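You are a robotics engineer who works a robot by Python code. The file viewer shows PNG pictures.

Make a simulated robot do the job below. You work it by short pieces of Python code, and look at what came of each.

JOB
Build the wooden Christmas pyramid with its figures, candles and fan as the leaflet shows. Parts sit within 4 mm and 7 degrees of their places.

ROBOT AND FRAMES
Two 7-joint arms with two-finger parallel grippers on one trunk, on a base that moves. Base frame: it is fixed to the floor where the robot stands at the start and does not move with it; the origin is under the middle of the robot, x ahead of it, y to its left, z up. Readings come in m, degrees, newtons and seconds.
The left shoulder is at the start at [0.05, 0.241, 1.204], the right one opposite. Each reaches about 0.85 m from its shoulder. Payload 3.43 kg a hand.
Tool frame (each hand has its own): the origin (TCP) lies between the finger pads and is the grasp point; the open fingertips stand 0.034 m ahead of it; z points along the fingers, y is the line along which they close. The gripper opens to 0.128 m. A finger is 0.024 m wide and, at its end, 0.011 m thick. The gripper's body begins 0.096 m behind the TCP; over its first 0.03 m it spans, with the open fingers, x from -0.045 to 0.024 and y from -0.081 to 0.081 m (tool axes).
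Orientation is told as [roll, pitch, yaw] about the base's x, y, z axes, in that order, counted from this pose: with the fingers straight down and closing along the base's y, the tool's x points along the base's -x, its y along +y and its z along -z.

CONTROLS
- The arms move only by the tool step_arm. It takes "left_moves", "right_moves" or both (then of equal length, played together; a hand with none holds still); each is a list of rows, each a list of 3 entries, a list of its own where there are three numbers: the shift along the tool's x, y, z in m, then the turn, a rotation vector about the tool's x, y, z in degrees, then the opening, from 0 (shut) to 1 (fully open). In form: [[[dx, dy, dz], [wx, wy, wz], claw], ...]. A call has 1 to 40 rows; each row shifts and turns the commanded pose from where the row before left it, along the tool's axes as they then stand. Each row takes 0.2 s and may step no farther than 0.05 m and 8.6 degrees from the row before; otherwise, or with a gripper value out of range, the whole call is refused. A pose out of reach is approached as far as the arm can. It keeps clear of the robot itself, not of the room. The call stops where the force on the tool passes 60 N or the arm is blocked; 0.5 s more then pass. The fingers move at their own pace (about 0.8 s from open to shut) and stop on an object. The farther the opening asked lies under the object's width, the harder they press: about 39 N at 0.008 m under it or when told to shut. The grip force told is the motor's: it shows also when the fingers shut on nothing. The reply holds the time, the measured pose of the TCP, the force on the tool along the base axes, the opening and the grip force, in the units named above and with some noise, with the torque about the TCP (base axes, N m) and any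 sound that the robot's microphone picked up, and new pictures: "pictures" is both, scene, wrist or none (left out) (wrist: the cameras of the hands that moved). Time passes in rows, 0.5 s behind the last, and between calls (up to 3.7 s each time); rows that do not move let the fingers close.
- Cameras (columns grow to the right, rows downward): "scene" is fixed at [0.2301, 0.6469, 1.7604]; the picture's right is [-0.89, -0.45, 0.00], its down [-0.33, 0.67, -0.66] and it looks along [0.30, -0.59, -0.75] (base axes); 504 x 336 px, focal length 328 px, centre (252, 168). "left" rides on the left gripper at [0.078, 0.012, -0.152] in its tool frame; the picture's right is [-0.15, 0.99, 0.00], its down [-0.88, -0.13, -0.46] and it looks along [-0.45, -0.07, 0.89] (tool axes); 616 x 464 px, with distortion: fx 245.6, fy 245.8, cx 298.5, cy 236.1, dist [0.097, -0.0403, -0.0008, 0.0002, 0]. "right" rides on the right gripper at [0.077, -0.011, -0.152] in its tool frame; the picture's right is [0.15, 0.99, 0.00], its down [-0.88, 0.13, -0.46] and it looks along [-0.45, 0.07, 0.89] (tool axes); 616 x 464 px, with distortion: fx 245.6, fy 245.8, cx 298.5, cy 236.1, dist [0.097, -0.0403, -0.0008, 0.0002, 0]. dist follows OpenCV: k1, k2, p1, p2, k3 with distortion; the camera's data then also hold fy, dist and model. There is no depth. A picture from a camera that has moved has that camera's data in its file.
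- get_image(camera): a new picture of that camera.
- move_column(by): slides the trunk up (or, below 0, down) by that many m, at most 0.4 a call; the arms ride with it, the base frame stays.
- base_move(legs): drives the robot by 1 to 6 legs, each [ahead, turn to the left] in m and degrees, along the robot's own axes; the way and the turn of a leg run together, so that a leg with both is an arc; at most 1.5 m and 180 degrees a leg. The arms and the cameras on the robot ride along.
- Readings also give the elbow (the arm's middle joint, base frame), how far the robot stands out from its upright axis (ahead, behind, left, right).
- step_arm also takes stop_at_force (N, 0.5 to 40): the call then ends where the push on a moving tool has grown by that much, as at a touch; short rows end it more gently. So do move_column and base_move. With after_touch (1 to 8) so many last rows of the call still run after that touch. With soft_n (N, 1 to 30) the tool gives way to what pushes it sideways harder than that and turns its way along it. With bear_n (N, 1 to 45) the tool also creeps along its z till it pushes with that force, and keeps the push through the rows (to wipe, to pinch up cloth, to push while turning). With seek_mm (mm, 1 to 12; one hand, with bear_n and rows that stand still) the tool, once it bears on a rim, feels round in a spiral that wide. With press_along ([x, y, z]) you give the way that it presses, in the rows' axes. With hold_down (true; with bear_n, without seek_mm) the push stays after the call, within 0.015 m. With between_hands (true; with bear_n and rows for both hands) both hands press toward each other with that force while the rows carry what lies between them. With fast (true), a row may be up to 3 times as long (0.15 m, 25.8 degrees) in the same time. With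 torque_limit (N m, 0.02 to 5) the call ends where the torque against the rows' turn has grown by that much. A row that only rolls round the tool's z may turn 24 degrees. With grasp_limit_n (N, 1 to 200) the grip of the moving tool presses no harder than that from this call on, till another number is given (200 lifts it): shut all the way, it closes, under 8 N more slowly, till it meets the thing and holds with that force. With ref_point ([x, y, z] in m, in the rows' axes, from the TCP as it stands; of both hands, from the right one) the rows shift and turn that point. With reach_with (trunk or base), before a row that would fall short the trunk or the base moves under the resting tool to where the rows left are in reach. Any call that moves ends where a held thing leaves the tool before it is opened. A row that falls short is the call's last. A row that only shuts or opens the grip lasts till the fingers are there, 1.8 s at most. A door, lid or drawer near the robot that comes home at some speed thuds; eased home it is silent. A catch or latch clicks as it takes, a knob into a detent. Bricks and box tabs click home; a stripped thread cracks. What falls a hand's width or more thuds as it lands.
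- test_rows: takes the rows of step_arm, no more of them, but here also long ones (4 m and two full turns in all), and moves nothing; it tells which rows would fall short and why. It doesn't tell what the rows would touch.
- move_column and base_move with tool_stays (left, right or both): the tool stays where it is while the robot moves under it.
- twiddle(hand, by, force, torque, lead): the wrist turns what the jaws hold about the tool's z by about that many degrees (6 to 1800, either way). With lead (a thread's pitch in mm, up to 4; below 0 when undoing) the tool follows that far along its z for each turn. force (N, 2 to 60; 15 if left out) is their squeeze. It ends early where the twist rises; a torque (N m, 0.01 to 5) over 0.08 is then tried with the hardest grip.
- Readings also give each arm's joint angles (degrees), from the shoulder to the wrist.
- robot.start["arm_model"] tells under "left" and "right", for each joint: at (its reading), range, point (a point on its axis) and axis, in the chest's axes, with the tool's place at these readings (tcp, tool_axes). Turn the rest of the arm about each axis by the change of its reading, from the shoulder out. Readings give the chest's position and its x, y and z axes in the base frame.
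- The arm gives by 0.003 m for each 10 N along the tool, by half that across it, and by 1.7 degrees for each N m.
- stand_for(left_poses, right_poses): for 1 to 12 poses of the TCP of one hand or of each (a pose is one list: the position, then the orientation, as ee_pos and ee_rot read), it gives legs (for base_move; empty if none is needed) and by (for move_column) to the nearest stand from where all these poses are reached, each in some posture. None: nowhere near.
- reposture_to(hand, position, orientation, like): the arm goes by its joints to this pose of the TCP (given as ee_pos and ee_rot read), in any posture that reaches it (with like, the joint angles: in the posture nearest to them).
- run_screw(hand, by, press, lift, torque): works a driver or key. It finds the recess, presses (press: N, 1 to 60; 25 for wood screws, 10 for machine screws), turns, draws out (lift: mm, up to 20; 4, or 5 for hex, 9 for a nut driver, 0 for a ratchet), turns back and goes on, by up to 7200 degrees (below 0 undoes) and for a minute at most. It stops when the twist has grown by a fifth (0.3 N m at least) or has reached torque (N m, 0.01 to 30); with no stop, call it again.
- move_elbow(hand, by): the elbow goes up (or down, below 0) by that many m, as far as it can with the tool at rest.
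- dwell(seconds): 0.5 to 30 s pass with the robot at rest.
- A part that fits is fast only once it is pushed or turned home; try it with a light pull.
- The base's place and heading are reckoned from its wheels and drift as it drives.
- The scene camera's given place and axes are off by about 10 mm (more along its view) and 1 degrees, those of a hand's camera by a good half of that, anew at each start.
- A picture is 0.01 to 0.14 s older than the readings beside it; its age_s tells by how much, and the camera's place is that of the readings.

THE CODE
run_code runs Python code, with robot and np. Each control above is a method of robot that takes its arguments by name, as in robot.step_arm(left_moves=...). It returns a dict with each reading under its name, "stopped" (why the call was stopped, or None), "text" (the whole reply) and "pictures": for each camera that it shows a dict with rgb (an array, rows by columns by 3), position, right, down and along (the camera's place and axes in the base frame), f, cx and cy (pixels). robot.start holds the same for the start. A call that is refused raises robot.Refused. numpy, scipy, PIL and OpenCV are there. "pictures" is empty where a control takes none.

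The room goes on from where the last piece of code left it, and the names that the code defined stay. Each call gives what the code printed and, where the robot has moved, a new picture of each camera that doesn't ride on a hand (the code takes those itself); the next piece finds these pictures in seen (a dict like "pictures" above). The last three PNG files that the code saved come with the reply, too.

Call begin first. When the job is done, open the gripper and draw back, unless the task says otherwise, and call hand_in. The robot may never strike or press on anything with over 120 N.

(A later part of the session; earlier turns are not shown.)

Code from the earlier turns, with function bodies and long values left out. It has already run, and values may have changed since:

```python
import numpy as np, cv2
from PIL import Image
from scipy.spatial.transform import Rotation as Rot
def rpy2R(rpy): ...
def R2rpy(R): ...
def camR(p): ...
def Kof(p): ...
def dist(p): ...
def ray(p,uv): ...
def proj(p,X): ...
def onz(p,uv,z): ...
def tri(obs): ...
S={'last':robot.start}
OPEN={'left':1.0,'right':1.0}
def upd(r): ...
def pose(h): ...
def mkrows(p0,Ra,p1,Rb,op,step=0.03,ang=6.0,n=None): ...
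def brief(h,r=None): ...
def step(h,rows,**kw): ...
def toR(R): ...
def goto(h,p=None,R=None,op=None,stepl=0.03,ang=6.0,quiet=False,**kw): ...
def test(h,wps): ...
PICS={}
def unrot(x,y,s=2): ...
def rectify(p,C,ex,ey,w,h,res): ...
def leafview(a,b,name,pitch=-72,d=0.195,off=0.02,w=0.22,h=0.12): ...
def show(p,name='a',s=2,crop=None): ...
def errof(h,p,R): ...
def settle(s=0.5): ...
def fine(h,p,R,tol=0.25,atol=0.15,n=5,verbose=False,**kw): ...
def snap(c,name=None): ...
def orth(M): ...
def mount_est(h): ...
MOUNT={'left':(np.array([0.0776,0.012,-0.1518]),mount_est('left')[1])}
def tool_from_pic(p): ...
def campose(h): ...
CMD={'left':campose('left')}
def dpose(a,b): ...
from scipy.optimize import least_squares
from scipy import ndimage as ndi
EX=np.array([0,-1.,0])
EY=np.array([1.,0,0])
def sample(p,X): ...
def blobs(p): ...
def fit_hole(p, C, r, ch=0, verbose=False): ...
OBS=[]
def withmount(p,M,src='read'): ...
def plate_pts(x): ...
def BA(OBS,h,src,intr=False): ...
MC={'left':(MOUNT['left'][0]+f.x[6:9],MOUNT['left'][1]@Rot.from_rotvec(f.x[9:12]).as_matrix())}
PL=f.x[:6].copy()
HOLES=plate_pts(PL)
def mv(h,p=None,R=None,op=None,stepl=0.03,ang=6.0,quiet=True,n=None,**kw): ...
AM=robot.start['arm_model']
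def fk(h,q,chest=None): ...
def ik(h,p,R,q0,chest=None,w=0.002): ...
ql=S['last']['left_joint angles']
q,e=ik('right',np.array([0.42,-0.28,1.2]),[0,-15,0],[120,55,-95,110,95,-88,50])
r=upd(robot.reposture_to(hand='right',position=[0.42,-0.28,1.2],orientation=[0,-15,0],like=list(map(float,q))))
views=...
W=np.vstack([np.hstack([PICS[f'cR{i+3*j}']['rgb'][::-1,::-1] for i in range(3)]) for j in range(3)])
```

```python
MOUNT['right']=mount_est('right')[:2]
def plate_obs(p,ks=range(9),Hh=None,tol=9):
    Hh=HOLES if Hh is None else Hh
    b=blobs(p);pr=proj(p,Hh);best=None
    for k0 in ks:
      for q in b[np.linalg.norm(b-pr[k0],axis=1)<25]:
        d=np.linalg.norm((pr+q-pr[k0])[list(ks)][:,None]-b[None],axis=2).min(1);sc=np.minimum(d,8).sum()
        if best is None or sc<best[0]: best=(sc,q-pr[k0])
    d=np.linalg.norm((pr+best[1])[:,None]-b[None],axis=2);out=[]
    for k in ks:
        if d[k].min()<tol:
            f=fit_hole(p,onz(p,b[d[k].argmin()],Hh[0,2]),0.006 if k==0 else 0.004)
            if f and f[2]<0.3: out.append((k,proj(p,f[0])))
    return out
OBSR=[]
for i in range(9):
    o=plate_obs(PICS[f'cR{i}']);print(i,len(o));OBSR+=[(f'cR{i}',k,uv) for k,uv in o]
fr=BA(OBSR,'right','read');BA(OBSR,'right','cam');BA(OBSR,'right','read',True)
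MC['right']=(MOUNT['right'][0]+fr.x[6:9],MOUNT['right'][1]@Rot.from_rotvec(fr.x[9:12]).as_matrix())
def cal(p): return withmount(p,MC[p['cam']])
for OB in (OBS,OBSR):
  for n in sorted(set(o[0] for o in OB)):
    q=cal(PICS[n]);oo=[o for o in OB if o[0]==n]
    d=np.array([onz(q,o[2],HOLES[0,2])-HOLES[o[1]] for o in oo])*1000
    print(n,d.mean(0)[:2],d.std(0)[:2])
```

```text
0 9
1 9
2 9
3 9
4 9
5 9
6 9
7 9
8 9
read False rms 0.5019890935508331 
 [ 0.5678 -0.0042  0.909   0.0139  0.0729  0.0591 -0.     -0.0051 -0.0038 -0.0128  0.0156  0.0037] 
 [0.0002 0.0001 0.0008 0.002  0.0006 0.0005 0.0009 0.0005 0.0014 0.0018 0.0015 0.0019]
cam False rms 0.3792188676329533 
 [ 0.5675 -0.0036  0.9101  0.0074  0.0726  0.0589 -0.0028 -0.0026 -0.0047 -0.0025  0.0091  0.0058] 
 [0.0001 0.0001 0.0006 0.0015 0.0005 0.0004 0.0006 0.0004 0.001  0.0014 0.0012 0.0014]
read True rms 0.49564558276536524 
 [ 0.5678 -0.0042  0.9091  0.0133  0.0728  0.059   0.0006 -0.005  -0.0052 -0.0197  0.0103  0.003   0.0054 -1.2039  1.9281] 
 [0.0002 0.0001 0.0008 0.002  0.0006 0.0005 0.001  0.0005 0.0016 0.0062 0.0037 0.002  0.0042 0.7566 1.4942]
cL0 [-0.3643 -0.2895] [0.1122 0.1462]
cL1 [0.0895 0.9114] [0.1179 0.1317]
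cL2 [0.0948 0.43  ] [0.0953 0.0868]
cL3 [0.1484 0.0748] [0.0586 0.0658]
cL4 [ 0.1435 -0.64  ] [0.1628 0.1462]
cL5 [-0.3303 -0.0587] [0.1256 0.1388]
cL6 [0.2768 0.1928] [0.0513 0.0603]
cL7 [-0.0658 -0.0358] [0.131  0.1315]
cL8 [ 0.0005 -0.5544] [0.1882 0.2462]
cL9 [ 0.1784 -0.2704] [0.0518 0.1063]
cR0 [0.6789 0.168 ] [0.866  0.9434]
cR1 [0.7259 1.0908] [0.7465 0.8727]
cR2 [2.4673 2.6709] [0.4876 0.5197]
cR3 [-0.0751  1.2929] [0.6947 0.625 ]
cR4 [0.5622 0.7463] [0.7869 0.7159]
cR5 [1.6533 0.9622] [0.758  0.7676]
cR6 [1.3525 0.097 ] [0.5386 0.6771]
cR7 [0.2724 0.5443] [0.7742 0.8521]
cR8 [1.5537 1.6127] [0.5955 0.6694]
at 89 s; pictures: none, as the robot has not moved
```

```python
views=[([0.57,-0.01,1.12],[0,-5,0]),([0.58,-0.14,1.08],[0,-15,0]),([0.47,-0.12,1.0],[0,-35,10]),([0.58,0.08,1.04],[0,-20,0]),([0.56,0.0,0.965],[0,-12,0]),([0.62,-0.01,1.04],[0,-20,0])]
for i,(pp,rr) in enumerate(views):
    if i==2: mv('right',[0.47,-0.12,1.08],rr)
    if i==3: mv('right',[0.5,-0.05,1.05],rr)
    mv('right',pp,rr)
    p=snap('right',f'cR{i+9}')
    print('read-cmd',*dpose(pose('right'),CMD['right']),p['q'])
    o=plate_obs(p);print(len(o));OBSR+=[(f'cR{i+9}',k,uv) for k,uv in o]
fr=BA(OBSR,'right','read');BA(OBSR,'right','cam')
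mv('right',[0.55,-0.1,1.12],[0,-20,0])
for i,(pp,rr) in enumerate([([0.60,-0.22,1.1],[0,-25,0]),([0.60,-0.36,1.1],[0,-25,0]),([0.5,-0.3,1.06],[0,-45,0])]):
    mv('right',pp,rr);p=snap('right',f'sR{i}');show(p,f'v{i}')
```

```text
read-cmd [ 0.2  0.5 -0.4] [-0.0002  0.2     0.1   ] [116.9, -2.2, -112.2, 48.0, 121.5, -88.9, 45.4]
9
read-cmd [0.1 2.2 2.2] [-0.   0.   0.2] [122.1, 22.7, -119.8, 80.1, 110.6, -71.1, 49.6]
9
read-cmd [-3.8  1.  -1.7] [-0.0982  0.0842  0.0427] [123.6, 33.9, -127.7, 128.6, 61.8, -56.1, 94.2]
6
read-cmd [ 0.7  0.7 -1.4] [0.0937 0.1002 0.3341] [110.2, -10.0, -112.2, 56.2, 103.2, -71.7, 63.8]
9
read-cmd [ 0.6  0.6 -1.1] [-0.098   0.1999  0.0794] [105.7, 3.2, -116.0, 70.5, 103.1, -67.4, 63.7]
7
read-cmd [-1.5  0.   0.3] [-0.0944  0.3999  0.0661] [110.2, 2.2, -113.5, 61.1, 102.4, -69.9, 56.4]
8
read False rms 0.5860537934698634 
 [ 0.5679 -0.0044  0.9077  0.0094  0.0738  0.0598  0.0006 -0.0044 -0.0058 -0.0095  0.0114  0.0053] 
 [0.0001 0.0001 0.0003 0.0012 0.0001 0.0001 0.0004 0.0003 0.0003 0.0013 0.001  0.001 ]
cam False rms 0.4021365537150539 
 [ 0.5677 -0.0036  0.9085  0.0113  0.0737  0.0598 -0.0011 -0.0032 -0.0068 -0.0046  0.0109  0.003 ] 
 [0.0001 0.0001 0.0002 0.0008 0.0001 0.0001 0.0003 0.0002 0.0002 0.0009 0.0007 0.0007]
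at 110 s; pictures: scene, v0.png, v1.png, v2.png
```

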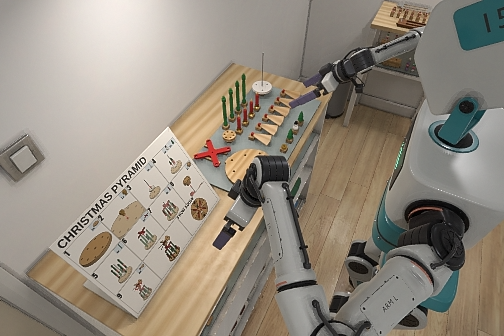

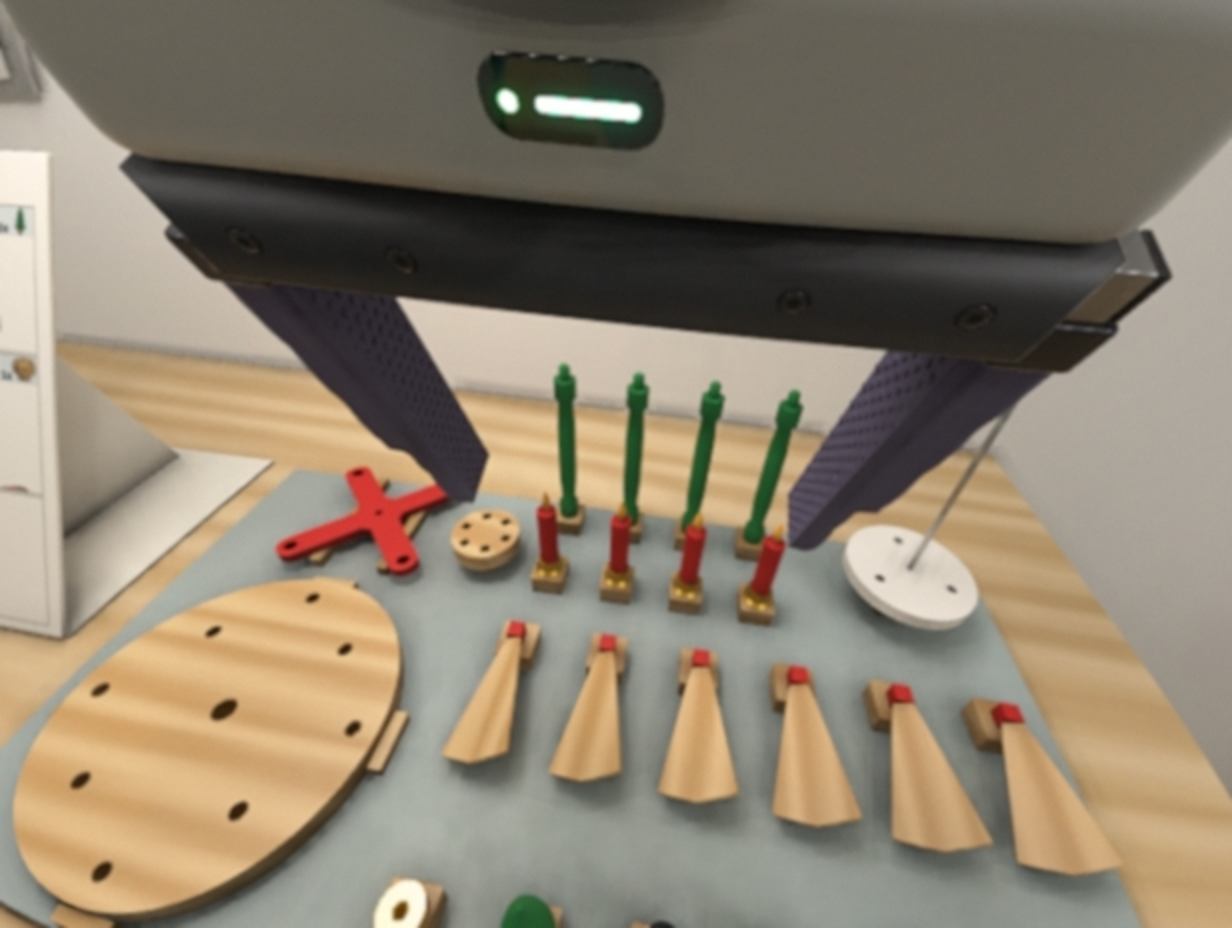

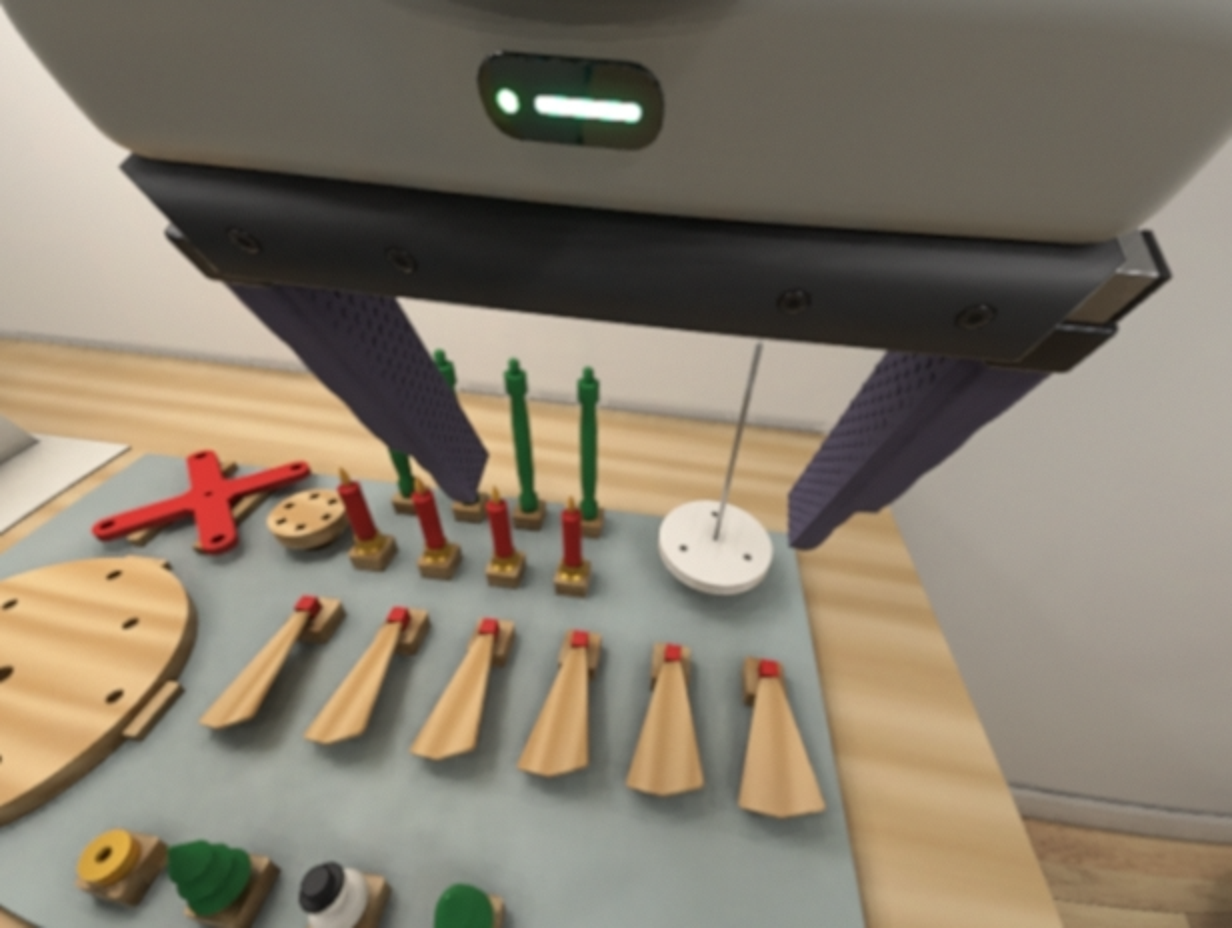

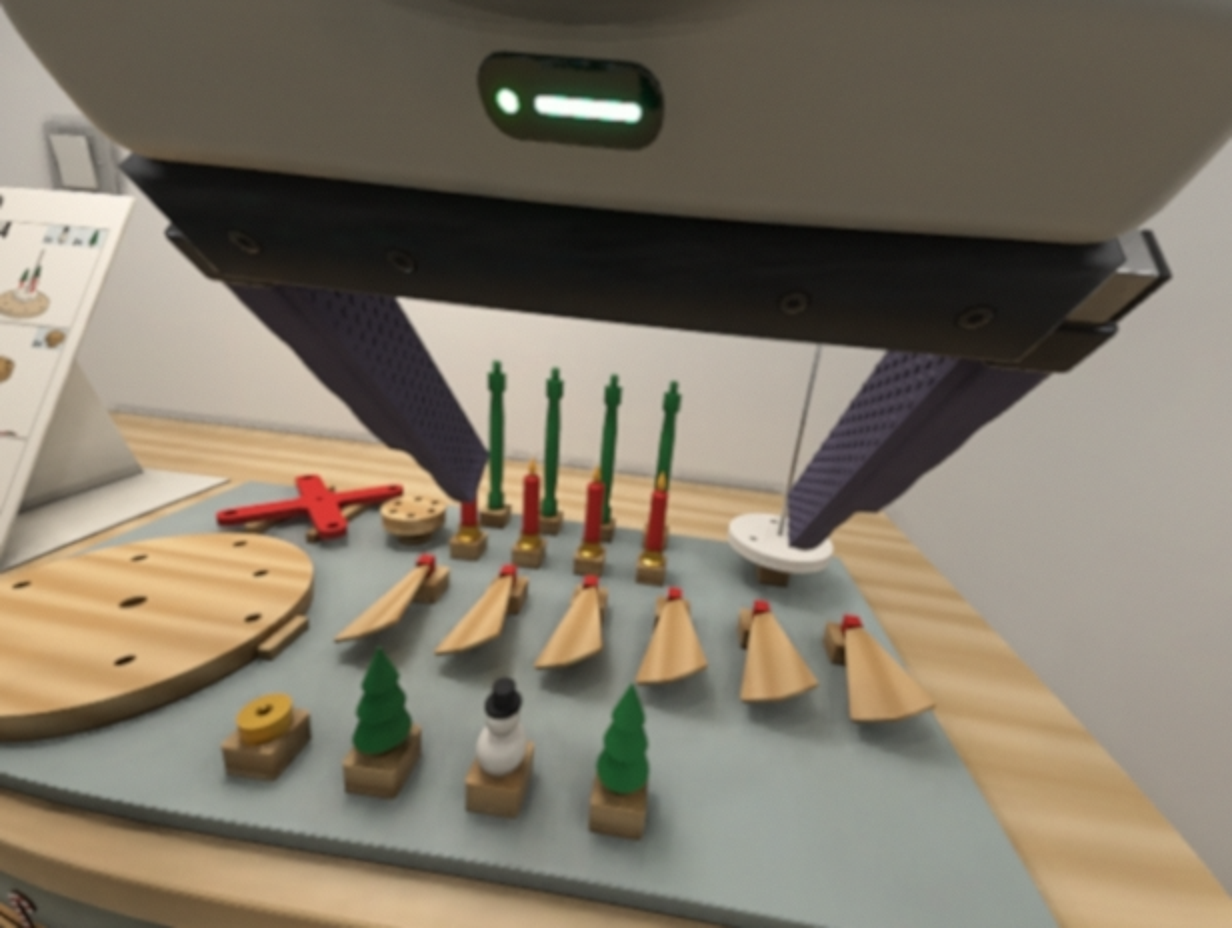

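```python
mv('right',[0.45,-0.36,1.12],[0,-30,0])
mv('left',[0.5,0.1,1.1],[0,-10,0])
views=[([0.57,0.0,1.13],[0,-5,0]),([0.58,-0.12,1.08],[0,-15,0]),([0.56,0.07,1.04],[0,-20,0]),([0.56,0.0,0.965],[0,-12,0]),([0.62,0.0,1.04],[0,-20,0]),([0.49,0.06,1.0],[0,-40,-10])]
for i,(pp,rr) in enumerate(views):
    mv('left',pp,rr)
    p=snap('left',f'cL{i+10}')
    o=plate_obs(cal(p));print(len(o),*dpose(pose('left'),CMD['left']),p['q']);OBS+=[(f'cL{i+10}',k,uv) for k,uv in o]
mv('left',[0.46,0.25,1.08],[0,-30,0])
def mixpose(p,w):
    a=(p['tcp'],p['R']);b=tool_from_pic(p)
    return a[0]+w*(b[0]-a[0]),a[1]@Rot.from_rotvec(w*Rot.from_matrix(a[1].T@b[1]).as_rotvec()).as_matrix()
def setcam(p,T,M):
    q=dict(p);q['position']=T[0]+T[1]@M[0];q['right'],q['down'],q['along']=(T[1]@M[1]).T;q['T']=T;return q
def JBA(fixw=None):
    def res(x):
        Hh=plate_pts(x[:6]);out=[]
        for j,(h,OB) in enumerate((('left',OBS),('right',OBSR))):
            y=x[6+7*j:13+7*j];M=(MOUNT[h][0]+y[:3],MOUNT[h][1]@Rot.from_rotvec(y[3:6]).as_matrix())
            for n in sorted(set(o[0] for o in OB)):
                q=setcam(PICS[n],mixpose(PICS[n],y[6]),M);oo=[o for o in OB if o[0]==n]
                out.append((proj(q,Hh[[o[1] for o in oo]])-np.array([o[2] for o in oo])).ravel())
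        return np.concatenate(out)
    f=least_squares(res,np.r_[PL,np.zeros(14)],x_scale='jac');print(f.fun.std(),'\n',f.x[:6],'\n',f.x[6:13],'\n',f.x[13:]);return f
BA(OBS,'left','read');BA(OBS,'left','cam');fj=JBA()
```

```text
9 [ 0.1 -0.2  1.3] [-0.0996 -0.0001  0.0913] [110.1, -2.6, -93.3, 44.8, 103.6, -97.8, 48.0]
9 [ 0.3 26.4  9.2] [-0.1902  2.3003 -0.2479] [105.3, -17.4, -94.7, 34.1, 96.0, -88.7, 51.1]
9 [-3.6 27.6  8.2] [-0.284   2.4    -0.0967] [107.6, 24.9, -101.8, 89.2, 90.3, -77.8, 64.3]
9 [-7.2 24.5  8.7] [-0.4943  1.9991  0.1046] [98.1, 10.8, -101.9, 74.5, 91.8, -77.4, 63.8]
8 [-6.  25.1  7.4] [-0.4748  2.0996 -0.0624] [103.3, 7.3, -99.4, 63.3, 90.6, -78.7, 56.4]
9 [-8.2 23.7  8.4] [-0.1644  2.2605  0.0603] [107.7, 33.6, -110.0, 124.8, 57.0, -69.3, 91.1]
read False rms 0.43958460362871593 
 [ 0.5676 -0.0047  0.9077  0.0088  0.0743  0.0603 -0.003  -0.0054  0.0069 -0.0091 -0.0071  0.0027] 
 [0.0001 0.0001 0.0002 0.0009 0.0001 0.0001 0.0003 0.0002 0.0002 0.0009 0.0007 0.0007]
cam False rms 0.6847220241302547 
 [ 0.5687 -0.0046  0.908   0.0092  0.0738  0.0599 -0.0041 -0.0066  0.0078 -0.0046 -0.0047  0.0032] 
 [0.0001 0.0001 0.0003 0.0014 0.0001 0.0001 0.0004 0.0003 0.0003 0.0013 0.0011 0.0011]
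0.3735612401269294 
 [ 0.5679 -0.0043  0.9082  0.0097  0.0739  0.0599] 
 [-0.0038 -0.0054  0.0075 -0.0064 -0.0064  0.0022  0.3279] 
 [-0.0002 -0.0039 -0.0067 -0.0073  0.0104  0.004   0.6398]
at 126 s; pictures: scene
```

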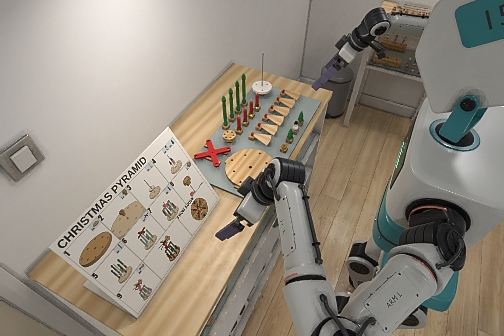

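```python
x=fj.x;PL=x[:6].copy();PL[4:6]=0.074,0.060;HOLES=plate_pts(PL);WM={}
for j,h in enumerate(['left','right']):
    y=x[6+7*j:13+7*j];MC[h]=(MOUNT[h][0]+y[:3],MOUNT[h][1]@Rot.from_rotvec(y[3:6]).as_matrix());WM[h]=y[6]
def cal(p): return setcam(p,mixpose(p,WM[p['cam']]),MC[p['cam']])
def mv(h,p=None,R=None,op=None,stepl=0.03,ang=6.0,quiet=True,n=None,**kw):
    p0,Ra=CMD[h]
    p=p0 if p is None else np.array(p,float)
    R=Ra if R is None else toR(R)
    if op is not None: OPEN[h]=op
    r=step(h,mkrows(p0,Ra,p,R,OPEN[h],stepl,ang,n),**kw)
    CMD[h]=(p,R)
    e,a=dpose(pose(h),CMD[h]);bad=np.linalg.norm(e)>6 or np.linalg.norm(a)>1.5
    if not quiet or r['stopped'] or bad: brief(h,r)
    if r['stopped'] or bad:
        settle();CMD[h]=pose(h)
        if not r['stopped']: raise RuntimeError(f'fell short {e} {a}')
    return r
settle();CMD['left']=pose('left');CMD['right']=pose('right')
def view(q,C,half=40,s=8,pts=None,lines=None,up=True):
    # zoomed, upright crop around world point (or pixel) C; returns image and a mapper back to pixels
    c=proj(q,C) if len(C)==3 else np.array(C,float)
    hw,hh=(half,half) if np.isscalar(half) else half
    ang=np.pi
    if len(C)==3 and up:
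        d=proj(q,np.array(C)+[0,0,0.002])-c
        if np.linalg.norm(d)>0.5: ang=np.arctan2(d[0],-d[1])
    A=np.array([[np.cos(ang),-np.sin(ang)],[np.sin(ang),np.cos(ang)]])/s
    o=np.array([hw*s,hh*s],float);M=np.c_[A,c-A@o]
    im=cv2.warpAffine(q['rgb'],M,(2*hw*s,2*hh*s),flags=cv2.INTER_CUBIC|cv2.WARP_INVERSE_MAP)
    inv=lambda uv:(np.atleast_2d(uv)-c)@np.linalg.inv(A).T+o
    for L in (lines or []):
        col=(0,255,255)
        if isinstance(L,tuple): L,col=L
        cv2.polylines(im,[np.round(inv(proj(q,L))*16).astype(np.int32)],False,col,1,cv2.LINE_AA,4)
    if pts is not None:
        for u in inv(proj(q,pts)): cv2.drawMarker(im,tuple(np.round(u).astype(int)),(255,0,255),cv2.MARKER_CROSS,9,1)
    return im,(lambda x,y:M@[x,y,1])
def save(ims,name='a',cols=None):
    ims=[i[0] if isinstance(i,tuple) else i for i in ims];cols=cols or len(ims)
    H=max(i.shape[0] for i in ims);Wd=max(i.shape[1] for i in ims)
    out=np.zeros((H*int(np.ceil(len(ims)/cols)),Wd*cols,3),np.uint8)
    for k,i in enumerate(ims): out[(k//cols)*H:(k//cols)*H+i.shape[0],(k%cols)*Wd:(k%cols)*Wd+i.shape[1]]=i
    Image.fromarray(out).save(name+'.png')
ims=[]
for n in ['cL10','cR9']:
    q=cal(PICS[n]);t,R=q['T']
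    for sg in (1,-1):
        y=sg*q['open']/2
        L=np.array([[-0.012,y,-0.03],[-0.012,y,0.034],[0.012,y,0.034],[0.012,y,-0.03]])@R.T+t
        ims.append(view(q,t+R@[0,y,0.02],40,6,lines=[L],up=False))
save(ims,'a',2)
print(MC)
```

```text
{'left': (array([ 0.0738,  0.0066, -0.1443]), array([[-0.1517, -0.8779, -0.4542],
       [ 0.9884, -0.1322, -0.0748],
       [ 0.0056, -0.4603,  0.8878]])), 'right': (array([ 0.0781, -0.0152, -0.159 ]), array([[ 0.1477, -0.8778, -0.4557],
       [ 0.989 ,  0.1254,  0.079 ],
       [-0.0122, -0.4623,  0.8866]]))}
at 127 s; pictures: scene, a.png
```

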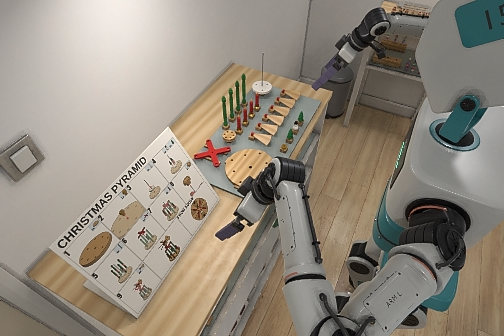

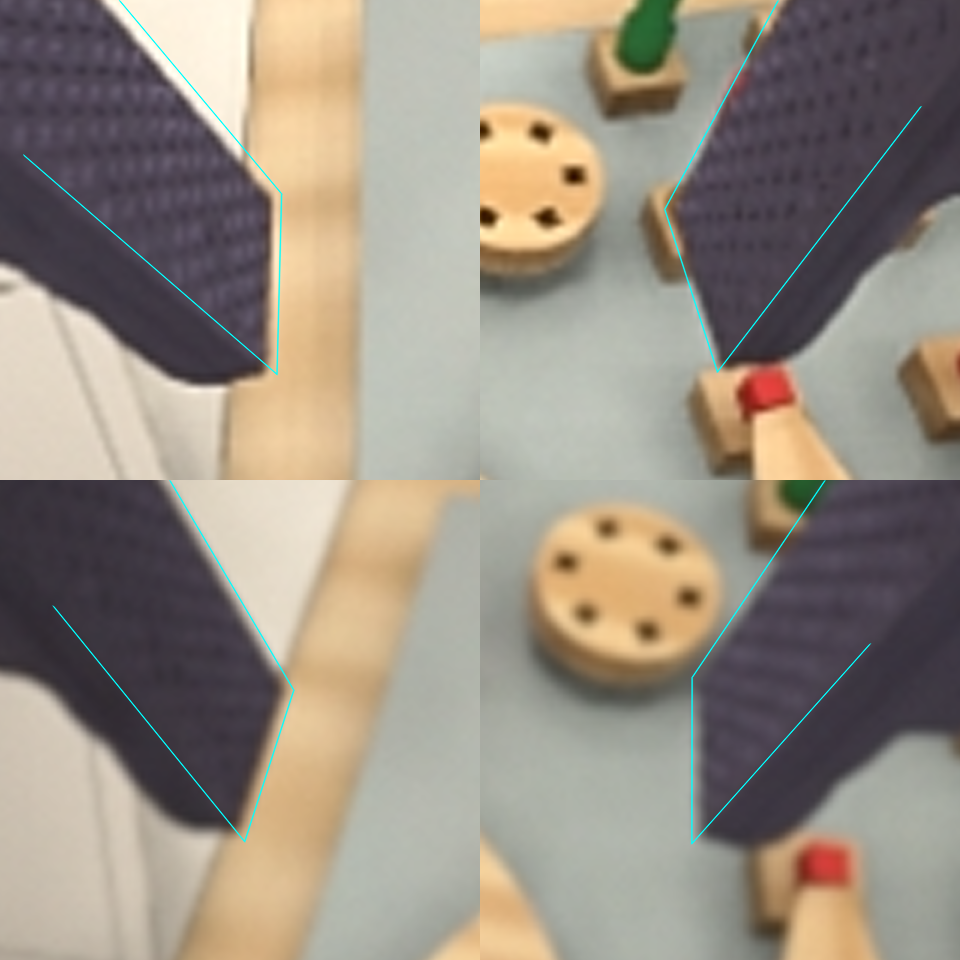

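```python
C_={n:cal(p) for n,p in PICS.items() if 'q' in p}
def T2(*a):
    X,e=tri([(C_[n],unrot(*uv)) for n,uv in a]);return X,e
feat={'bearing':[('sR1',(104,855)),('sR2',(264,710)),('cL0',(986,644)),('cL1',(1197,758)),('cL2',(865,474))],
'tree1':[('sR2',(380,648)),('cL0',(1215,605)),('sR1',(168,848))],
'snow':[('sR2',(504,685)),('sR1',(316,882))],
'pil1':[('sR0',(564,366)),('sR1',(439,351)),('sR2',(497,362))],
'pil2':[('sR0',(639,375)),('sR2',(555,369))],
'pil3':[('sR0',(714,383)),('sR1',(514,360)),('sR2',(614,376))],
'pil4':[('sR0',(795,392)),('sR1',(588,369)),('sR2',(673,382))],
'can1':[('sR0',(545,493)),('sR1',(342,468))],
'can2':[('sR1',(419,478)),('sR2',(533,459)),('sR0',(624,504))],
'can4':[('sR0',(781,527)),('sR1',(571,498)),('sR2',(663,473))],
'disc':[('sR0',(911,568)),('sR1',(717,538)),('sR2',(782,535))],
'cross':[('sR0',(379,513)),('sR1',(208,494)),('sR2',(320,498)),('cL0',(589,308)),('cL1',(616,493))],
'hub':[('sR0',(486,532)),('sR1',(307,513)),('cL0',(748,293)),('cL2',(563,406))],
'b1':[('sR0',(517,627)),('sR1',(307,603)),('sR2',(426,559))],
'b2':[('sR0',(608,641)),('sR1',(398,613)),('sR2',(508,570))],
'b6':[('sR0',(1010,712)),('sR1',(769,667)),('sR2',(851,620))],
'b6tipL':[('sR0',(1017,864)),('sR1',(739,805)),('sR2',(850,719))],
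'b6tipR':[('sR0',(1121,866)),('sR1',(824,807)),('sR2',(935,707))],
}
FT={}
for k,v in feat.items(): FT[k],e=T2(*v);print(k,FT[k],e)
print('tree2',onz(C_['sR2'],unrot(632,685),FT['tree1'][2]))
print('mat',tri([(C_['cL0'],unrot(383,846)),(C_['cL3'],unrot(800,850)),(C_['cL5'],unrot((1846-1232)*0+ (1846-1232)*0+2*(913-616),2*435))][:2]))
```

```text
bearing [ 0.5016 -0.1453  0.9171] [0.1, 0.6, 0.3, 0.4, 0.8]
tree1 [ 0.5017 -0.2009  0.9597] [0.9, 1.0, 0.6]
snow [ 0.5026 -0.2565  0.9495] [0.2, 0.2]
pil1 [ 0.8059 -0.1493  1.026 ] [10.7, 26.2, 19.6]
pil2 [ 0.7576 -0.2047  1.0467] [0.0, 0.0]
pil3 [ 0.7598 -0.2563  1.0461] [0.4, 0.3, 0.6]
pil4 [ 0.7578 -0.3089  1.0472] [0.3, 0.2, 0.1]
can1 [ 0.6965 -0.1531  0.983 ] [0.0, 0.0]
can2 [ 0.6954 -0.2067  0.9838] [0.1, 0.3, 0.4]
can4 [ 0.6947 -0.3101  0.985 ] [1.2, 0.7, 1.0]
disc [ 0.7265 -0.4156  0.9327] [0.4, 0.5, 0.8]
cross [ 0.7228 -0.0037  0.9102] [0.3, 0.6, 0.9, 0.6, 0.2]
hub [ 0.7079 -0.0996  0.9216] [0.7, 1.2, 0.3, 0.9]
b1 [ 0.6351 -0.1494  0.9194] [0.8, 0.9, 0.1]
b2 [ 0.6363 -0.209   0.9187] [0.4, 0.3, 0.1]
b6 [ 0.6383 -0.4489  0.9189] [0.3, 0.3, 0.2]
b6tipL [ 0.5685 -0.4304  0.9024] [0.8, 0.5, 0.4]
b6tipR [ 0.5687 -0.4695  0.9201] [0.6, 0.3, 0.5]
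tree2 [ 0.5028 -0.3113  0.9597]
mat (array([0.4691, 0.1084, 0.8888]), [0.2, 0.2])
at 127 s; pictures: none, as the robot has not moved
```

```python
def rect(q,C,ex,ey,w,h,res=0.0001,grid=0.005,lab0=(0,0),lines=None):
    C=np.array(C,float);im=np.ascontiguousarray(rectify(q,C,ex,ey,w,h,res));H,Wd=im.shape[:2]
    if grid:
        ov=im.copy()
        for k in range(int(np.ceil((lab0[0]-w/2)/grid)),int((lab0[0]+w/2)/grid)+1):
            x=int(round((k*grid-lab0[0]+w/2)/res));cv2.line(ov,(x,0),(x,H),(0,0,255) if k else (255,0,255),1)
            if k%2==0: cv2.putText(im,f'{k*grid*1000:.0f}',(x+2,12),0,0.4,(0,0,0),1);cv2.putText(ov,f'{k*grid*1000:.0f}',(x+2,12),0,0.4,(0,0,0),1)
        for k in range(int(np.ceil((lab0[1]-h/2)/grid)),int((lab0[1]+h/2)/grid)+1):
            y=int(round((h/2-(k*grid-lab0[1]))/res));cv2.line(ov,(0,y),(Wd,y),(0,0,255),1)
            if k%2==0: cv2.putText(im,f'{k*grid*1000:.0f}',(2,y-2),0,0.4,(0,0,0),1);cv2.putText(ov,f'{k*grid*1000:.0f}',(2,y-2),0,0.4,(0,0,0),1)
        im=cv2.addWeighted(ov,0.3,im,0.7,0)
    n=np.cross(ex,ey);o=q['position']
    for L in (lines or []):
        col=(0,255,255)
        if isinstance(L,tuple): L,col=L
        L=np.array(L);d=L-o;P=o+d*(((C-o)@n)/(d@n))[:,None]
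        u=np.c_[((P-C)@ex+w/2)/res,(h/2-(P-C)@ey)/res]
        cv2.polylines(im,[np.round(u*16).astype(np.int32)],False,col,1,cv2.LINE_AA,4)
    return im
UZ=np.array([0,0,1.])
def elev(q,xy,z0,z1,w=0.05,res=0.00012,**kw):
    C=np.array([xy[0],xy[1],(z0+z1)/2]);d=C-q['position'];ex=np.cross(d,UZ);ex/=np.linalg.norm(ex)
    return rect(q,C,ex,UZ,w,z1-z0,res,lab0=(0,C[2]),**kw)
def top(q,C,w=0.05,h=None,res=0.0001,**kw):
    return rect(q,C,EX,EY,w,h or w,res,lab0=(0,0),**kw)
def circ(C,r,n=UZ):
    n=np.array(n,float);a=np.cross(n,[1,0.1,0]);a/=np.linalg.norm(a);b=np.cross(n,a);t=np.linspace(0,2*np.pi,49)
    return np.array(C)+r*(np.cos(t)[:,None]*a+np.sin(t)[:,None]*b)
mv('right',[0.47,-0.2,1.03],[0,-60,0])
mv('right',[0.50,-0.2,1.02],[0,-70,0]);C_['sR3']=cal(snap('right','sR3'));show(C_['sR3'],'v0')
save([elev(C_['sR3'],FT[k],0.885,0.97,0.04) for k in ['bearing','tree1','snow']],'a')
save([elev(C_['cL8'],FT['can1'],0.885,1.06,0.04,0.0002),elev(C_['cL8'],FT['can2'],0.885,1.06,0.04,0.0002),elev(C_['cL8'],[0.758,-0.1525],0.885,1.06,0.04,0.0002),elev(C_['cL8'],FT['hub'],0.885,1.06,0.06,0.0002),elev(C_['sR2'],FT['pil2'],0.885,1.06,0.04,0.0002)],'b')
```

```text
right t 128.6 pos [0.4654, -0.2376, 1.0523] rot [0.3, -52.7, -0.1] F [0.4, -0.5, -0.4] T [0.0, -0.04, -0.02] open 0.1279 grip 0.1 stop None
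   >> ['right hand out of reach, approached as far as the arm can: row 6 (row 6: joint 4 at its end (1 is at the shoulder); short by 0.015 m and 3.0 degrees)', "right joints allow a turn about the tool's z of: [90.0, -270.0]"]
Traceback (most recent call last):
  File "code25", line 30, in <module>
    mv('right',[0.47,-0.2,1.03],[0,-60,0])
    ~~^^^^^^^^^^^^^^^^^^^^^^^^^^^^^^^^^^^^
  File "code23", line 17, in mv
    if not r['stopped']: raise RuntimeError(f'fell short {e} {a}')
                         ^^^^^^^^^^^^^^^^^^^^^^^^^^^^^^^^^^^^^^^^^
RuntimeError: fell short [ -4.6 -37.6  22.3] [0.1727 7.2998 0.15  ]
at 129 s; pictures: scene
```

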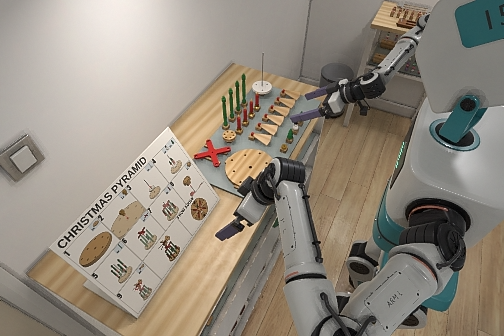

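```python
def mv(h,p=None,R=None,op=None,stepl=0.03,ang=6.0,quiet=True,n=None,check=True,**kw):
    p0,Ra=CMD[h]
    p=p0 if p is None else np.array(p,float)
    R=Ra if R is None else toR(R)
    if op is not None: OPEN[h]=op
    rows=mkrows(p0,Ra,p,R,OPEN[h],stepl,ang,n)
    if check and (np.linalg.norm(p-p0)>0.012 or np.abs(R-Ra).max()>0.05):
        t=robot.test_rows(**{h+'_moves':rows if len(rows)<=40 else mkrows(p0,Ra,p,R,OPEN[h],n=40)})['text']
        if 'every row is in reach' not in t: raise RuntimeError('not moved: '+t)
    r=step(h,rows,**kw)
    CMD[h]=(p,R)
    e,a=dpose(pose(h),CMD[h]);bad=np.linalg.norm(e)>6 or np.linalg.norm(a)>1.5
    if not quiet or r['stopped'] or bad: brief(h,r)
    if r['stopped'] or bad:
        settle();CMD[h]=pose(h)
        if not r['stopped']: raise RuntimeError(f'fell short {e} {a}')
    return r
def look(h,name=None):
    q=cal(snap(h,name))
    if name: C_[name]=q
    return q
mv('right',[0.525,-0.2,1.0],[0,-56,0]);show(look('right','sR3'),'v0');print(C_['sR3']['q'])
save([elev(C_['sR3'],FT[k],0.885,0.97,0.04) for k in ['bearing','tree1','snow']],'a')
save([elev(C_['cL8'],FT['can1'],0.885,1.06,0.04,0.0002),elev(C_['cL8'],FT['can2'],0.885,1.06,0.04,0.0002),elev(C_['cL8'],[0.758,-0.1525],0.885,1.06,0.04,0.0002),elev(C_['cL8'],FT['hub'],0.885,1.06,0.06,0.0002),elev(C_['sR3'],FT['pil2'],0.885,1.06,0.04,0.0002)],'b')
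```

```text
[104.8, 50.0, -122.7, 130.9, 22.3, -69.7, 103.5]
at 131 s; pictures: scene, v0.png, a.png, b.png
```

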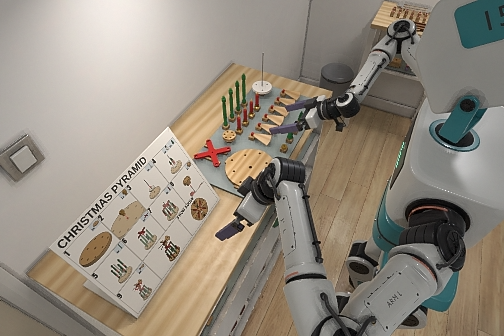

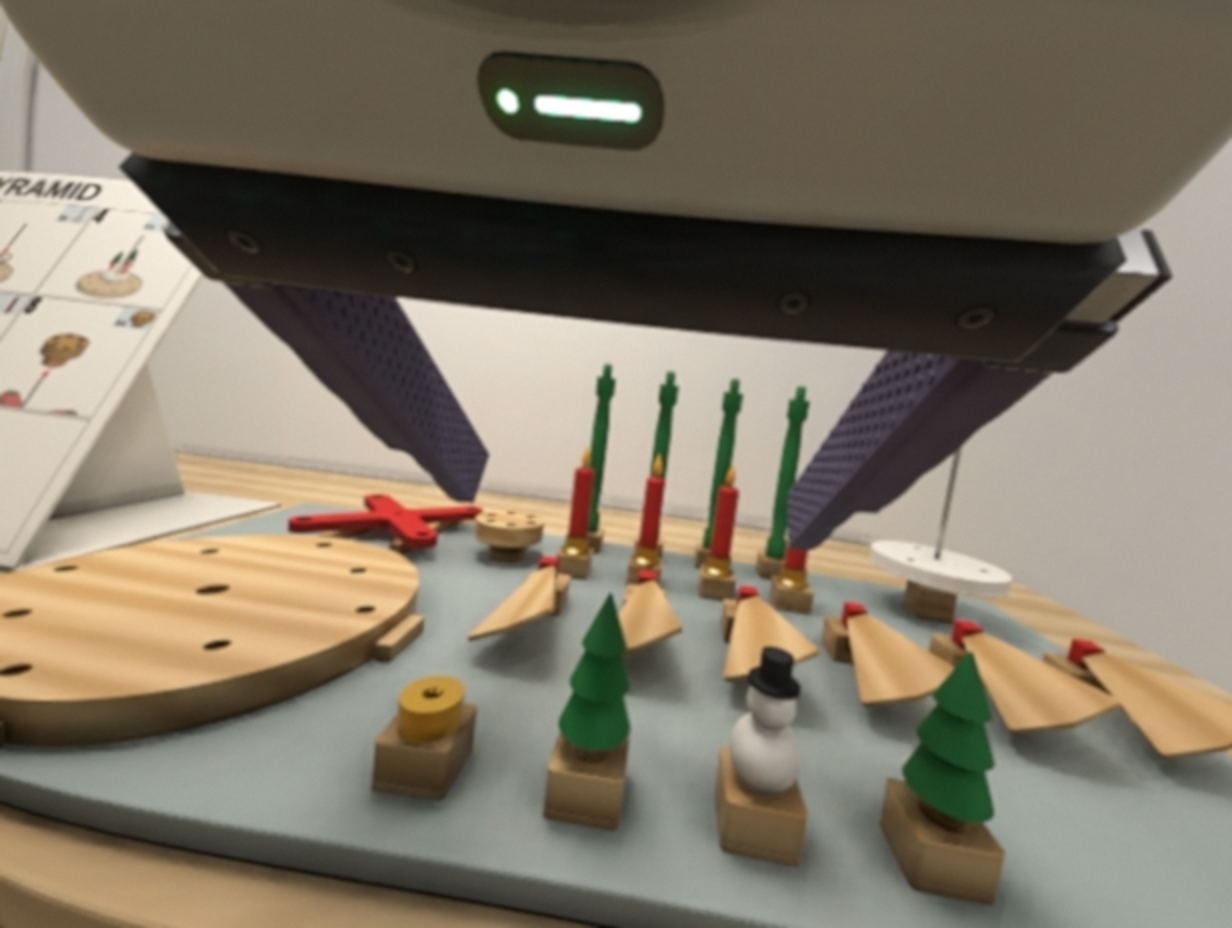

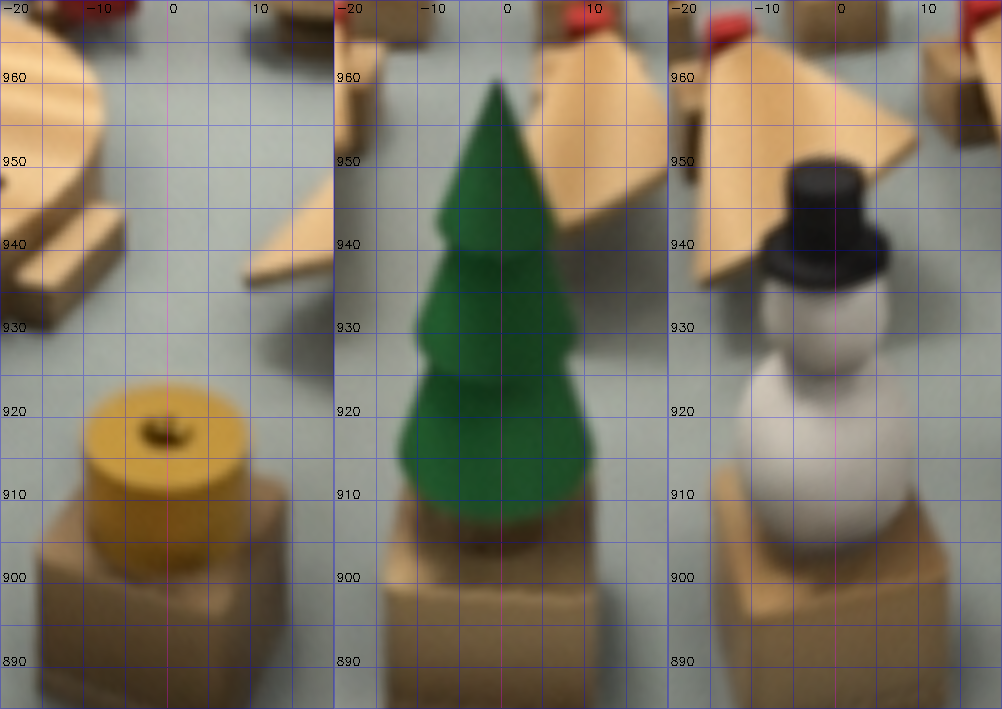

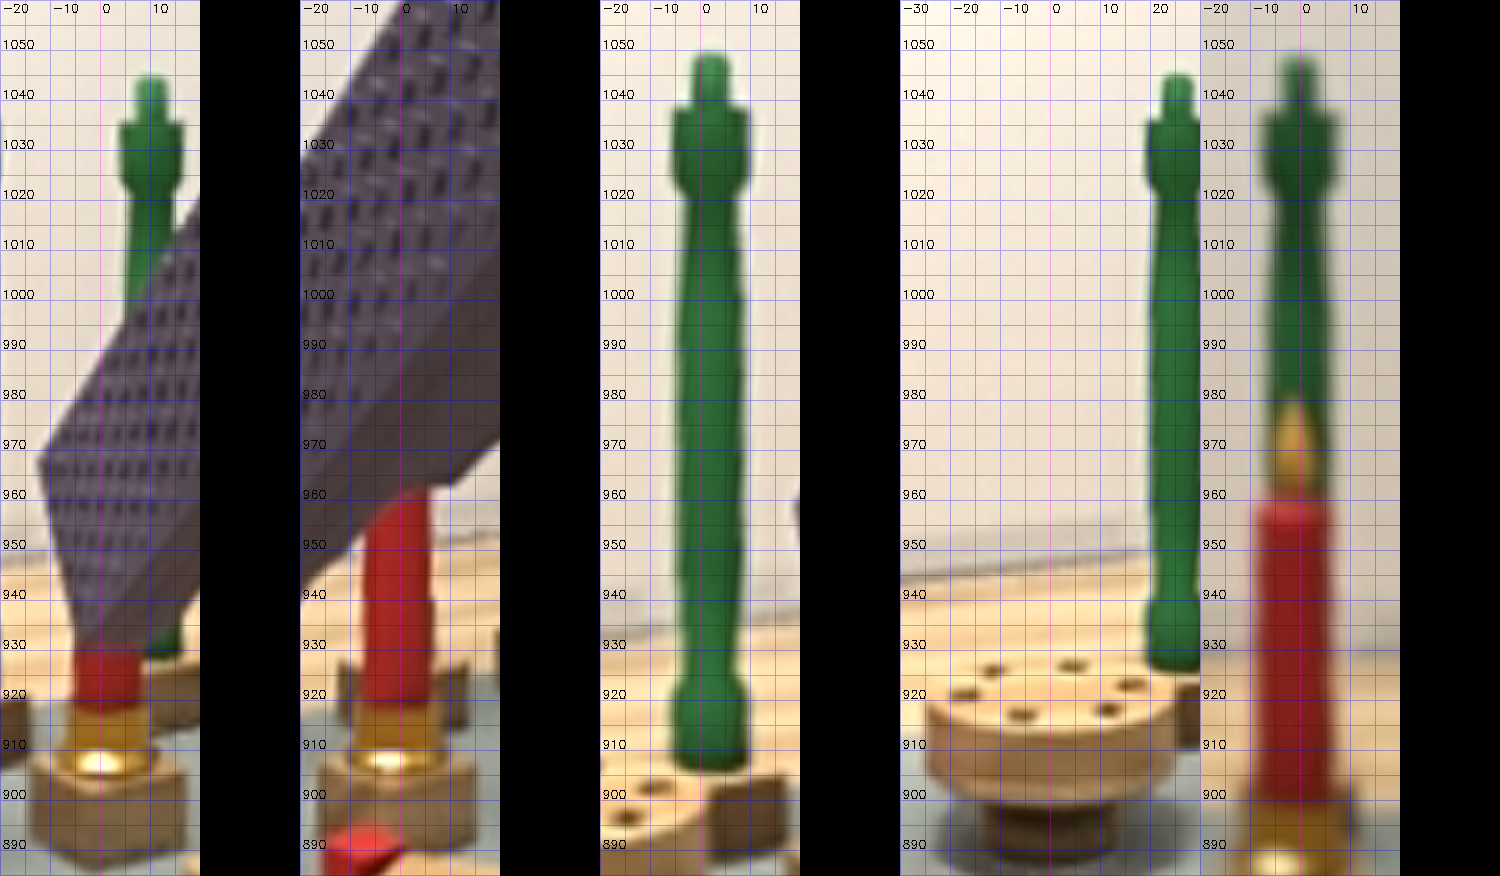

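```python
def unit(v): v=np.array(v,float);return v/np.linalg.norm(v)
def rev_pts(q,B,A,model,dr=0):
    # returns 3D edge points and points a bit outward of them
    A=unit(A);o=q['position'];P=[];Q=[]
    v=o-B;u=unit(v-(v@A)*A);w=np.cross(A,u)
    for (z0,r0,z1,r1) in model.get('limbs',[]):
        n=max(2,int(abs(z1-z0)/model.get('ds',1.5)))
        for s in np.linspace(0,1,n):
            z=(z0+s*(z1-z0))/1000;r=(r0+s*(r1-r0))/1000+dr;k=(r1-r0)/(z1-z0)
            c=np.clip((r+k*(v@A-z))/(v@u),-1,1)
            for sg in (1,-1):
                d=c*u+sg*np.sqrt(1-c*c)*w;P.append(B+z*A+r*d);Q.append(P[-1]+0.0005*unit(d-k*A))
    for rim in model.get('rims',[]):
        z,r,a0,a1=rim[:4];z/=1000;sgn=rim[4] if len(rim)>4 else 1;r=r/1000+dr*sgn
        n=max(4,int(np.radians(a1-a0)*(rim[1])/model.get('ds',1.5)))
        for a in np.radians(np.linspace(a0,a1,n,endpoint=(a1-a0)<360)):
            d=np.cos(a)*u+np.sin(a)*w;tg=-np.sin(a)*u+np.cos(a)*w
            X=B+z*A+r*d;nn=unit(np.cross(tg,o-X));P.append(X);Q.append(X+0.0005*nn)
    return np.array(P),np.array(Q)
def finger_mask(q,P,m=0.0012):
    # True where the line of sight passes a finger
    t,R=q['T'];o=R.T@(q['position']-t);Pl=(P-t)@R;d=Pl-o;hid=np.zeros(len(P),bool)
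    for sg in (1,-1):
        ys=sorted([sg*(q['open']/2-m),sg*(q['open']/2+0.016)])
        lo=np.array([-0.012-m,ys[0],-0.1]);hi=np.array([0.012+m,ys[1],0.034+m])
        t0=(lo-o)/d;t1=(hi-o)/d;a=np.minimum(t0,t1).max(1);b=np.maximum(t0,t1).min(1)
        hid|=(a<b)&(a<1.0)
    return hid
def edges(q,P,Q,rng):
    uv=np.atleast_2d(proj(q,P));n=np.atleast_2d(proj(q,Q))-uv;n/=np.linalg.norm(n,axis=1,keepdims=True)
    s=np.arange(-rng-2,rng+2.01,0.25);G=uv[:,None]+n[:,None]*s[None,:,None];img=q['rgb'].astype(np.float32)
    v=np.stack([ndi.map_coordinates(img[...,c],[G[...,1],G[...,0]],order=1,mode='nearest') for c in range(3)],-1)
    g=np.linalg.norm(ndi.gaussian_filter1d(v,2.5,axis=1,order=1),axis=2)*4
    gw=g*np.exp(-0.5*(s/(rng*0.8))**2);pk=np.zeros_like(g,bool);pk[:,1:-1]=(g[:,1:-1]>=g[:,:-2])&(g[:,1:-1]>g[:,2:])
    k=np.clip((gw*pk).argmax(1),1,len(s)-2);i=np.arange(len(k));a,b,c=g[i,k-1],g[i,k],g[i,k+1]
    off=s[k]+0.25*np.clip(0.5*(a-c)/(a-2*b+c-1e-9),-1,1)
    ok=(b>4)&(np.abs(off)<=rng+0.5)&(uv[:,0]>3)&(uv[:,0]<612)&(uv[:,1]>3)&(uv[:,1]<460)&~finger_mask(q,P)
    return uv+n*off[:,None],n,np.where(ok,np.clip(b/15,0,1),0)
def efit(qs,ptsfun,x0,prior,rngs=(4,2.5,1.5,1.5),quiet=False):
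    # ptsfun(q,x)->(P,Q); prior = sigma per parameter
    x0=np.array(x0,float);x=x0.copy();prior=np.array(prior,float)
    for rng in rngs:
        E=[edges(q,*ptsfun(q,x),rng) for q in qs]
        def res(y):
            xx=x0+y*prior
            return np.concatenate([((np.atleast_2d(proj(q,ptsfun(q,xx)[0]))-e[0])*e[1]).sum(1)*e[2] for q,e in zip(qs,E)]+[y*0.6])
        f=least_squares(res,(x-x0)/prior,loss='cauchy',f_scale=max(0.4,rng/4),diff_step=None);x=x0+f.x*prior
    w=np.concatenate([e[2] for e in E]);rr=f.fun[:len(w)][w>0]
    if not quiet: print('   fit n=%d/%d med=%.2fpx'%((w>0).sum(),len(w),np.median(np.abs(rr))))
    return x
def axis_of(a,b): return unit([np.tan(np.radians(a)),np.tan(np.radians(b)),1])
def fit_rev(qs,model,B,sig=(3,3,1e-3,1e-3,1e-3),tilt=(0,0),**kw):
    fun=lambda q,x:rev_pts(q,x[:3]/1000,axis_of(x[3],x[4]),model,x[5]/1000)
    x=efit(qs,fun,np.r_[np.array(B)*1000,tilt,0],np.r_[sig,0.3],**kw)
    return x,fun
def dots(q,fun,x,C,half=30,s=6,extra=None,lines=None):
    im,_=view(q,C,half,s,lines=lines,pts=extra);P=fun(q,x)[0];P=P[~finger_mask(q,P)]
    M=np.c_[_(1,0)-_(0,0),_(0,1)-_(0,0)];u=(np.atleast_2d(proj(q,P))-_(0,0))@np.linalg.inv(M).T
    for a in u: cv2.circle(im,tuple(np.round(a*16).astype(int)),16,(0,255,255),-1,cv2.LINE_AA,4)
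    return im
M_BEAR={'rims':[(12,10,0,360),(0,10,-70,70)],'limbs':[(2,10,10,10)]}
qs=[C_[n] for n in ['sR3','sR2','cL0','cL1','cL8','cR2','cR5']]
x,fun=fit_rev(qs,M_BEAR,[0.5016,-0.1453,0.906],sig=(3,3,2,1e-3,1e-3));print(x)
for q in qs: print(fit_rev([q],M_BEAR,x[:3]/1000,quiet=True)[0])
save([dots(q,fun,x,x[:3]/1000+[0,0,0.006],25,5) for q in qs],'a',4)
BEAR=x[:3]/1000
```

```text
fit n=366/469 med=0.51px
[ 501.5782 -145.3894  905.9458   -0.       -0.       -0.1172]
[ 501.5738 -145.1841  905.9458   -0.       -0.       -0.1834]
[ 501.4564 -146.2018  905.9458   -0.       -0.       -0.1738]
[ 501.0491 -145.0198  905.9458    0.        0.       -0.1056]
[ 501.9847 -144.819   905.9458   -0.        0.       -0.5439]
[ 501.5766 -145.6755  905.9458    0.       -0.       -0.0398]
[ 501.8622 -145.3474  905.9458   -0.       -0.        0.2119]
[ 501.9613 -144.5845  905.9458   -0.        0.       -0.0889]
at 131 s; pictures: a.png
```

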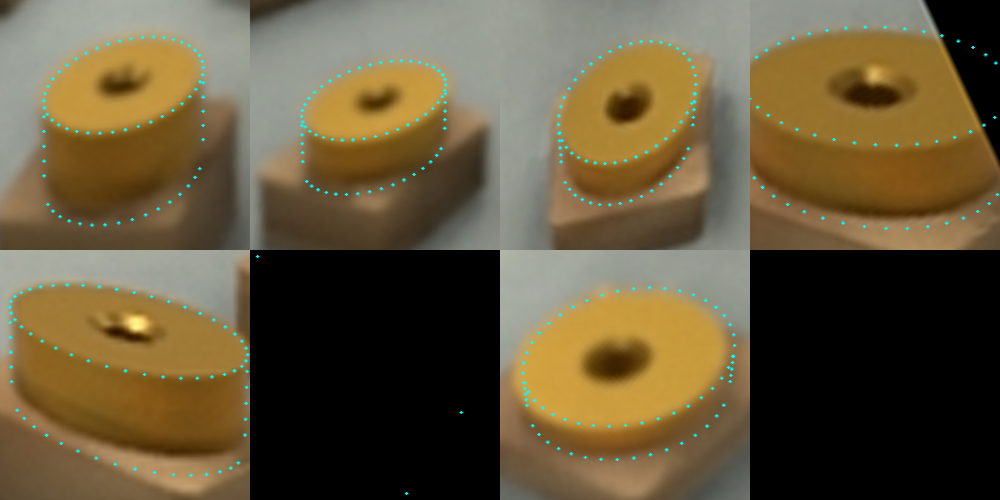

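```python
M_BEAR={'rims':[(10,10,0,360),(0,10,-70,70)],'limbs':[(2,10,8,10)]};BEAR[2]=0.908
def OP(w): return float(np.clip(w/0.128,0,1))
def tcp_for(G,R,ahead=0.034,side=0.0): R=toR(R);return np.array(G,float)-R@np.array([side,0,ahead])
def servo(h,p,R=None,tol=0.3,n=3,verbose=False,**kw):
    # bring the best-estimate pose (readings mixed with camera pose) to p,R
    R=CMD[h][1] if R is None else toR(R);p=np.array(p,float)
    for i in range(n+1):
        q=look(h);t,Rm=q['T'];e=p-t;dR=R@Rm.T;a=np.degrees(Rot.from_matrix(dR).as_rotvec())
        if verbose: print('   servo',e*1000,a)
        if (np.linalg.norm(e)*1000<tol and np.linalg.norm(a)<0.25) or i==n: break
        r=mv(h,CMD[h][0]+e,dR@CMD[h][1] if np.linalg.norm(a)>=0.2 else None,**kw)
        if r['stopped']: break
    return q
mv('right',[0.5016,-0.1454,1.04],[0,-20,0])
mv('right',tcp_for([0.5016,-0.1454,0.935],[0,0,0]),[0,0,0],op=OP(0.036))
q=servo('right',CMD['right'][0],verbose=True)
x,fun=fit_rev([q],M_BEAR,BEAR);print(x)
save([dots(q,fun,x,x[:3]/1000+[0,0,0.006],50,6)],'a');brief('right')
```

```text
servo [-0.422  -2.93    1.5119] [ 0.0377  0.7658 -0.1144]
   servo [-0.6127  1.3283  0.4543] [ 0.015  -0.3458  0.4221]
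   servo [ 0.6967  0.9643 -1.0907] [ 0.4623 -0.1083 -0.1217]
   servo [-0.0482  0.2582  0.3052] [-0.2302  0.1645 -0.0796]
   fit n=53/65 med=0.11px
[ 501.527  -145.0825  908.       -0.       -0.        0.1365]
right t 137.0 pos [0.5018, -0.1455, 0.9684] rot [0.3, -0.1, 0.1] F [-0.2, -0.1, 1.2] T [0.04, 0.01, -0.03] open 0.0357 grip 0.1 stop None
at 137 s; pictures: scene, a.png
```

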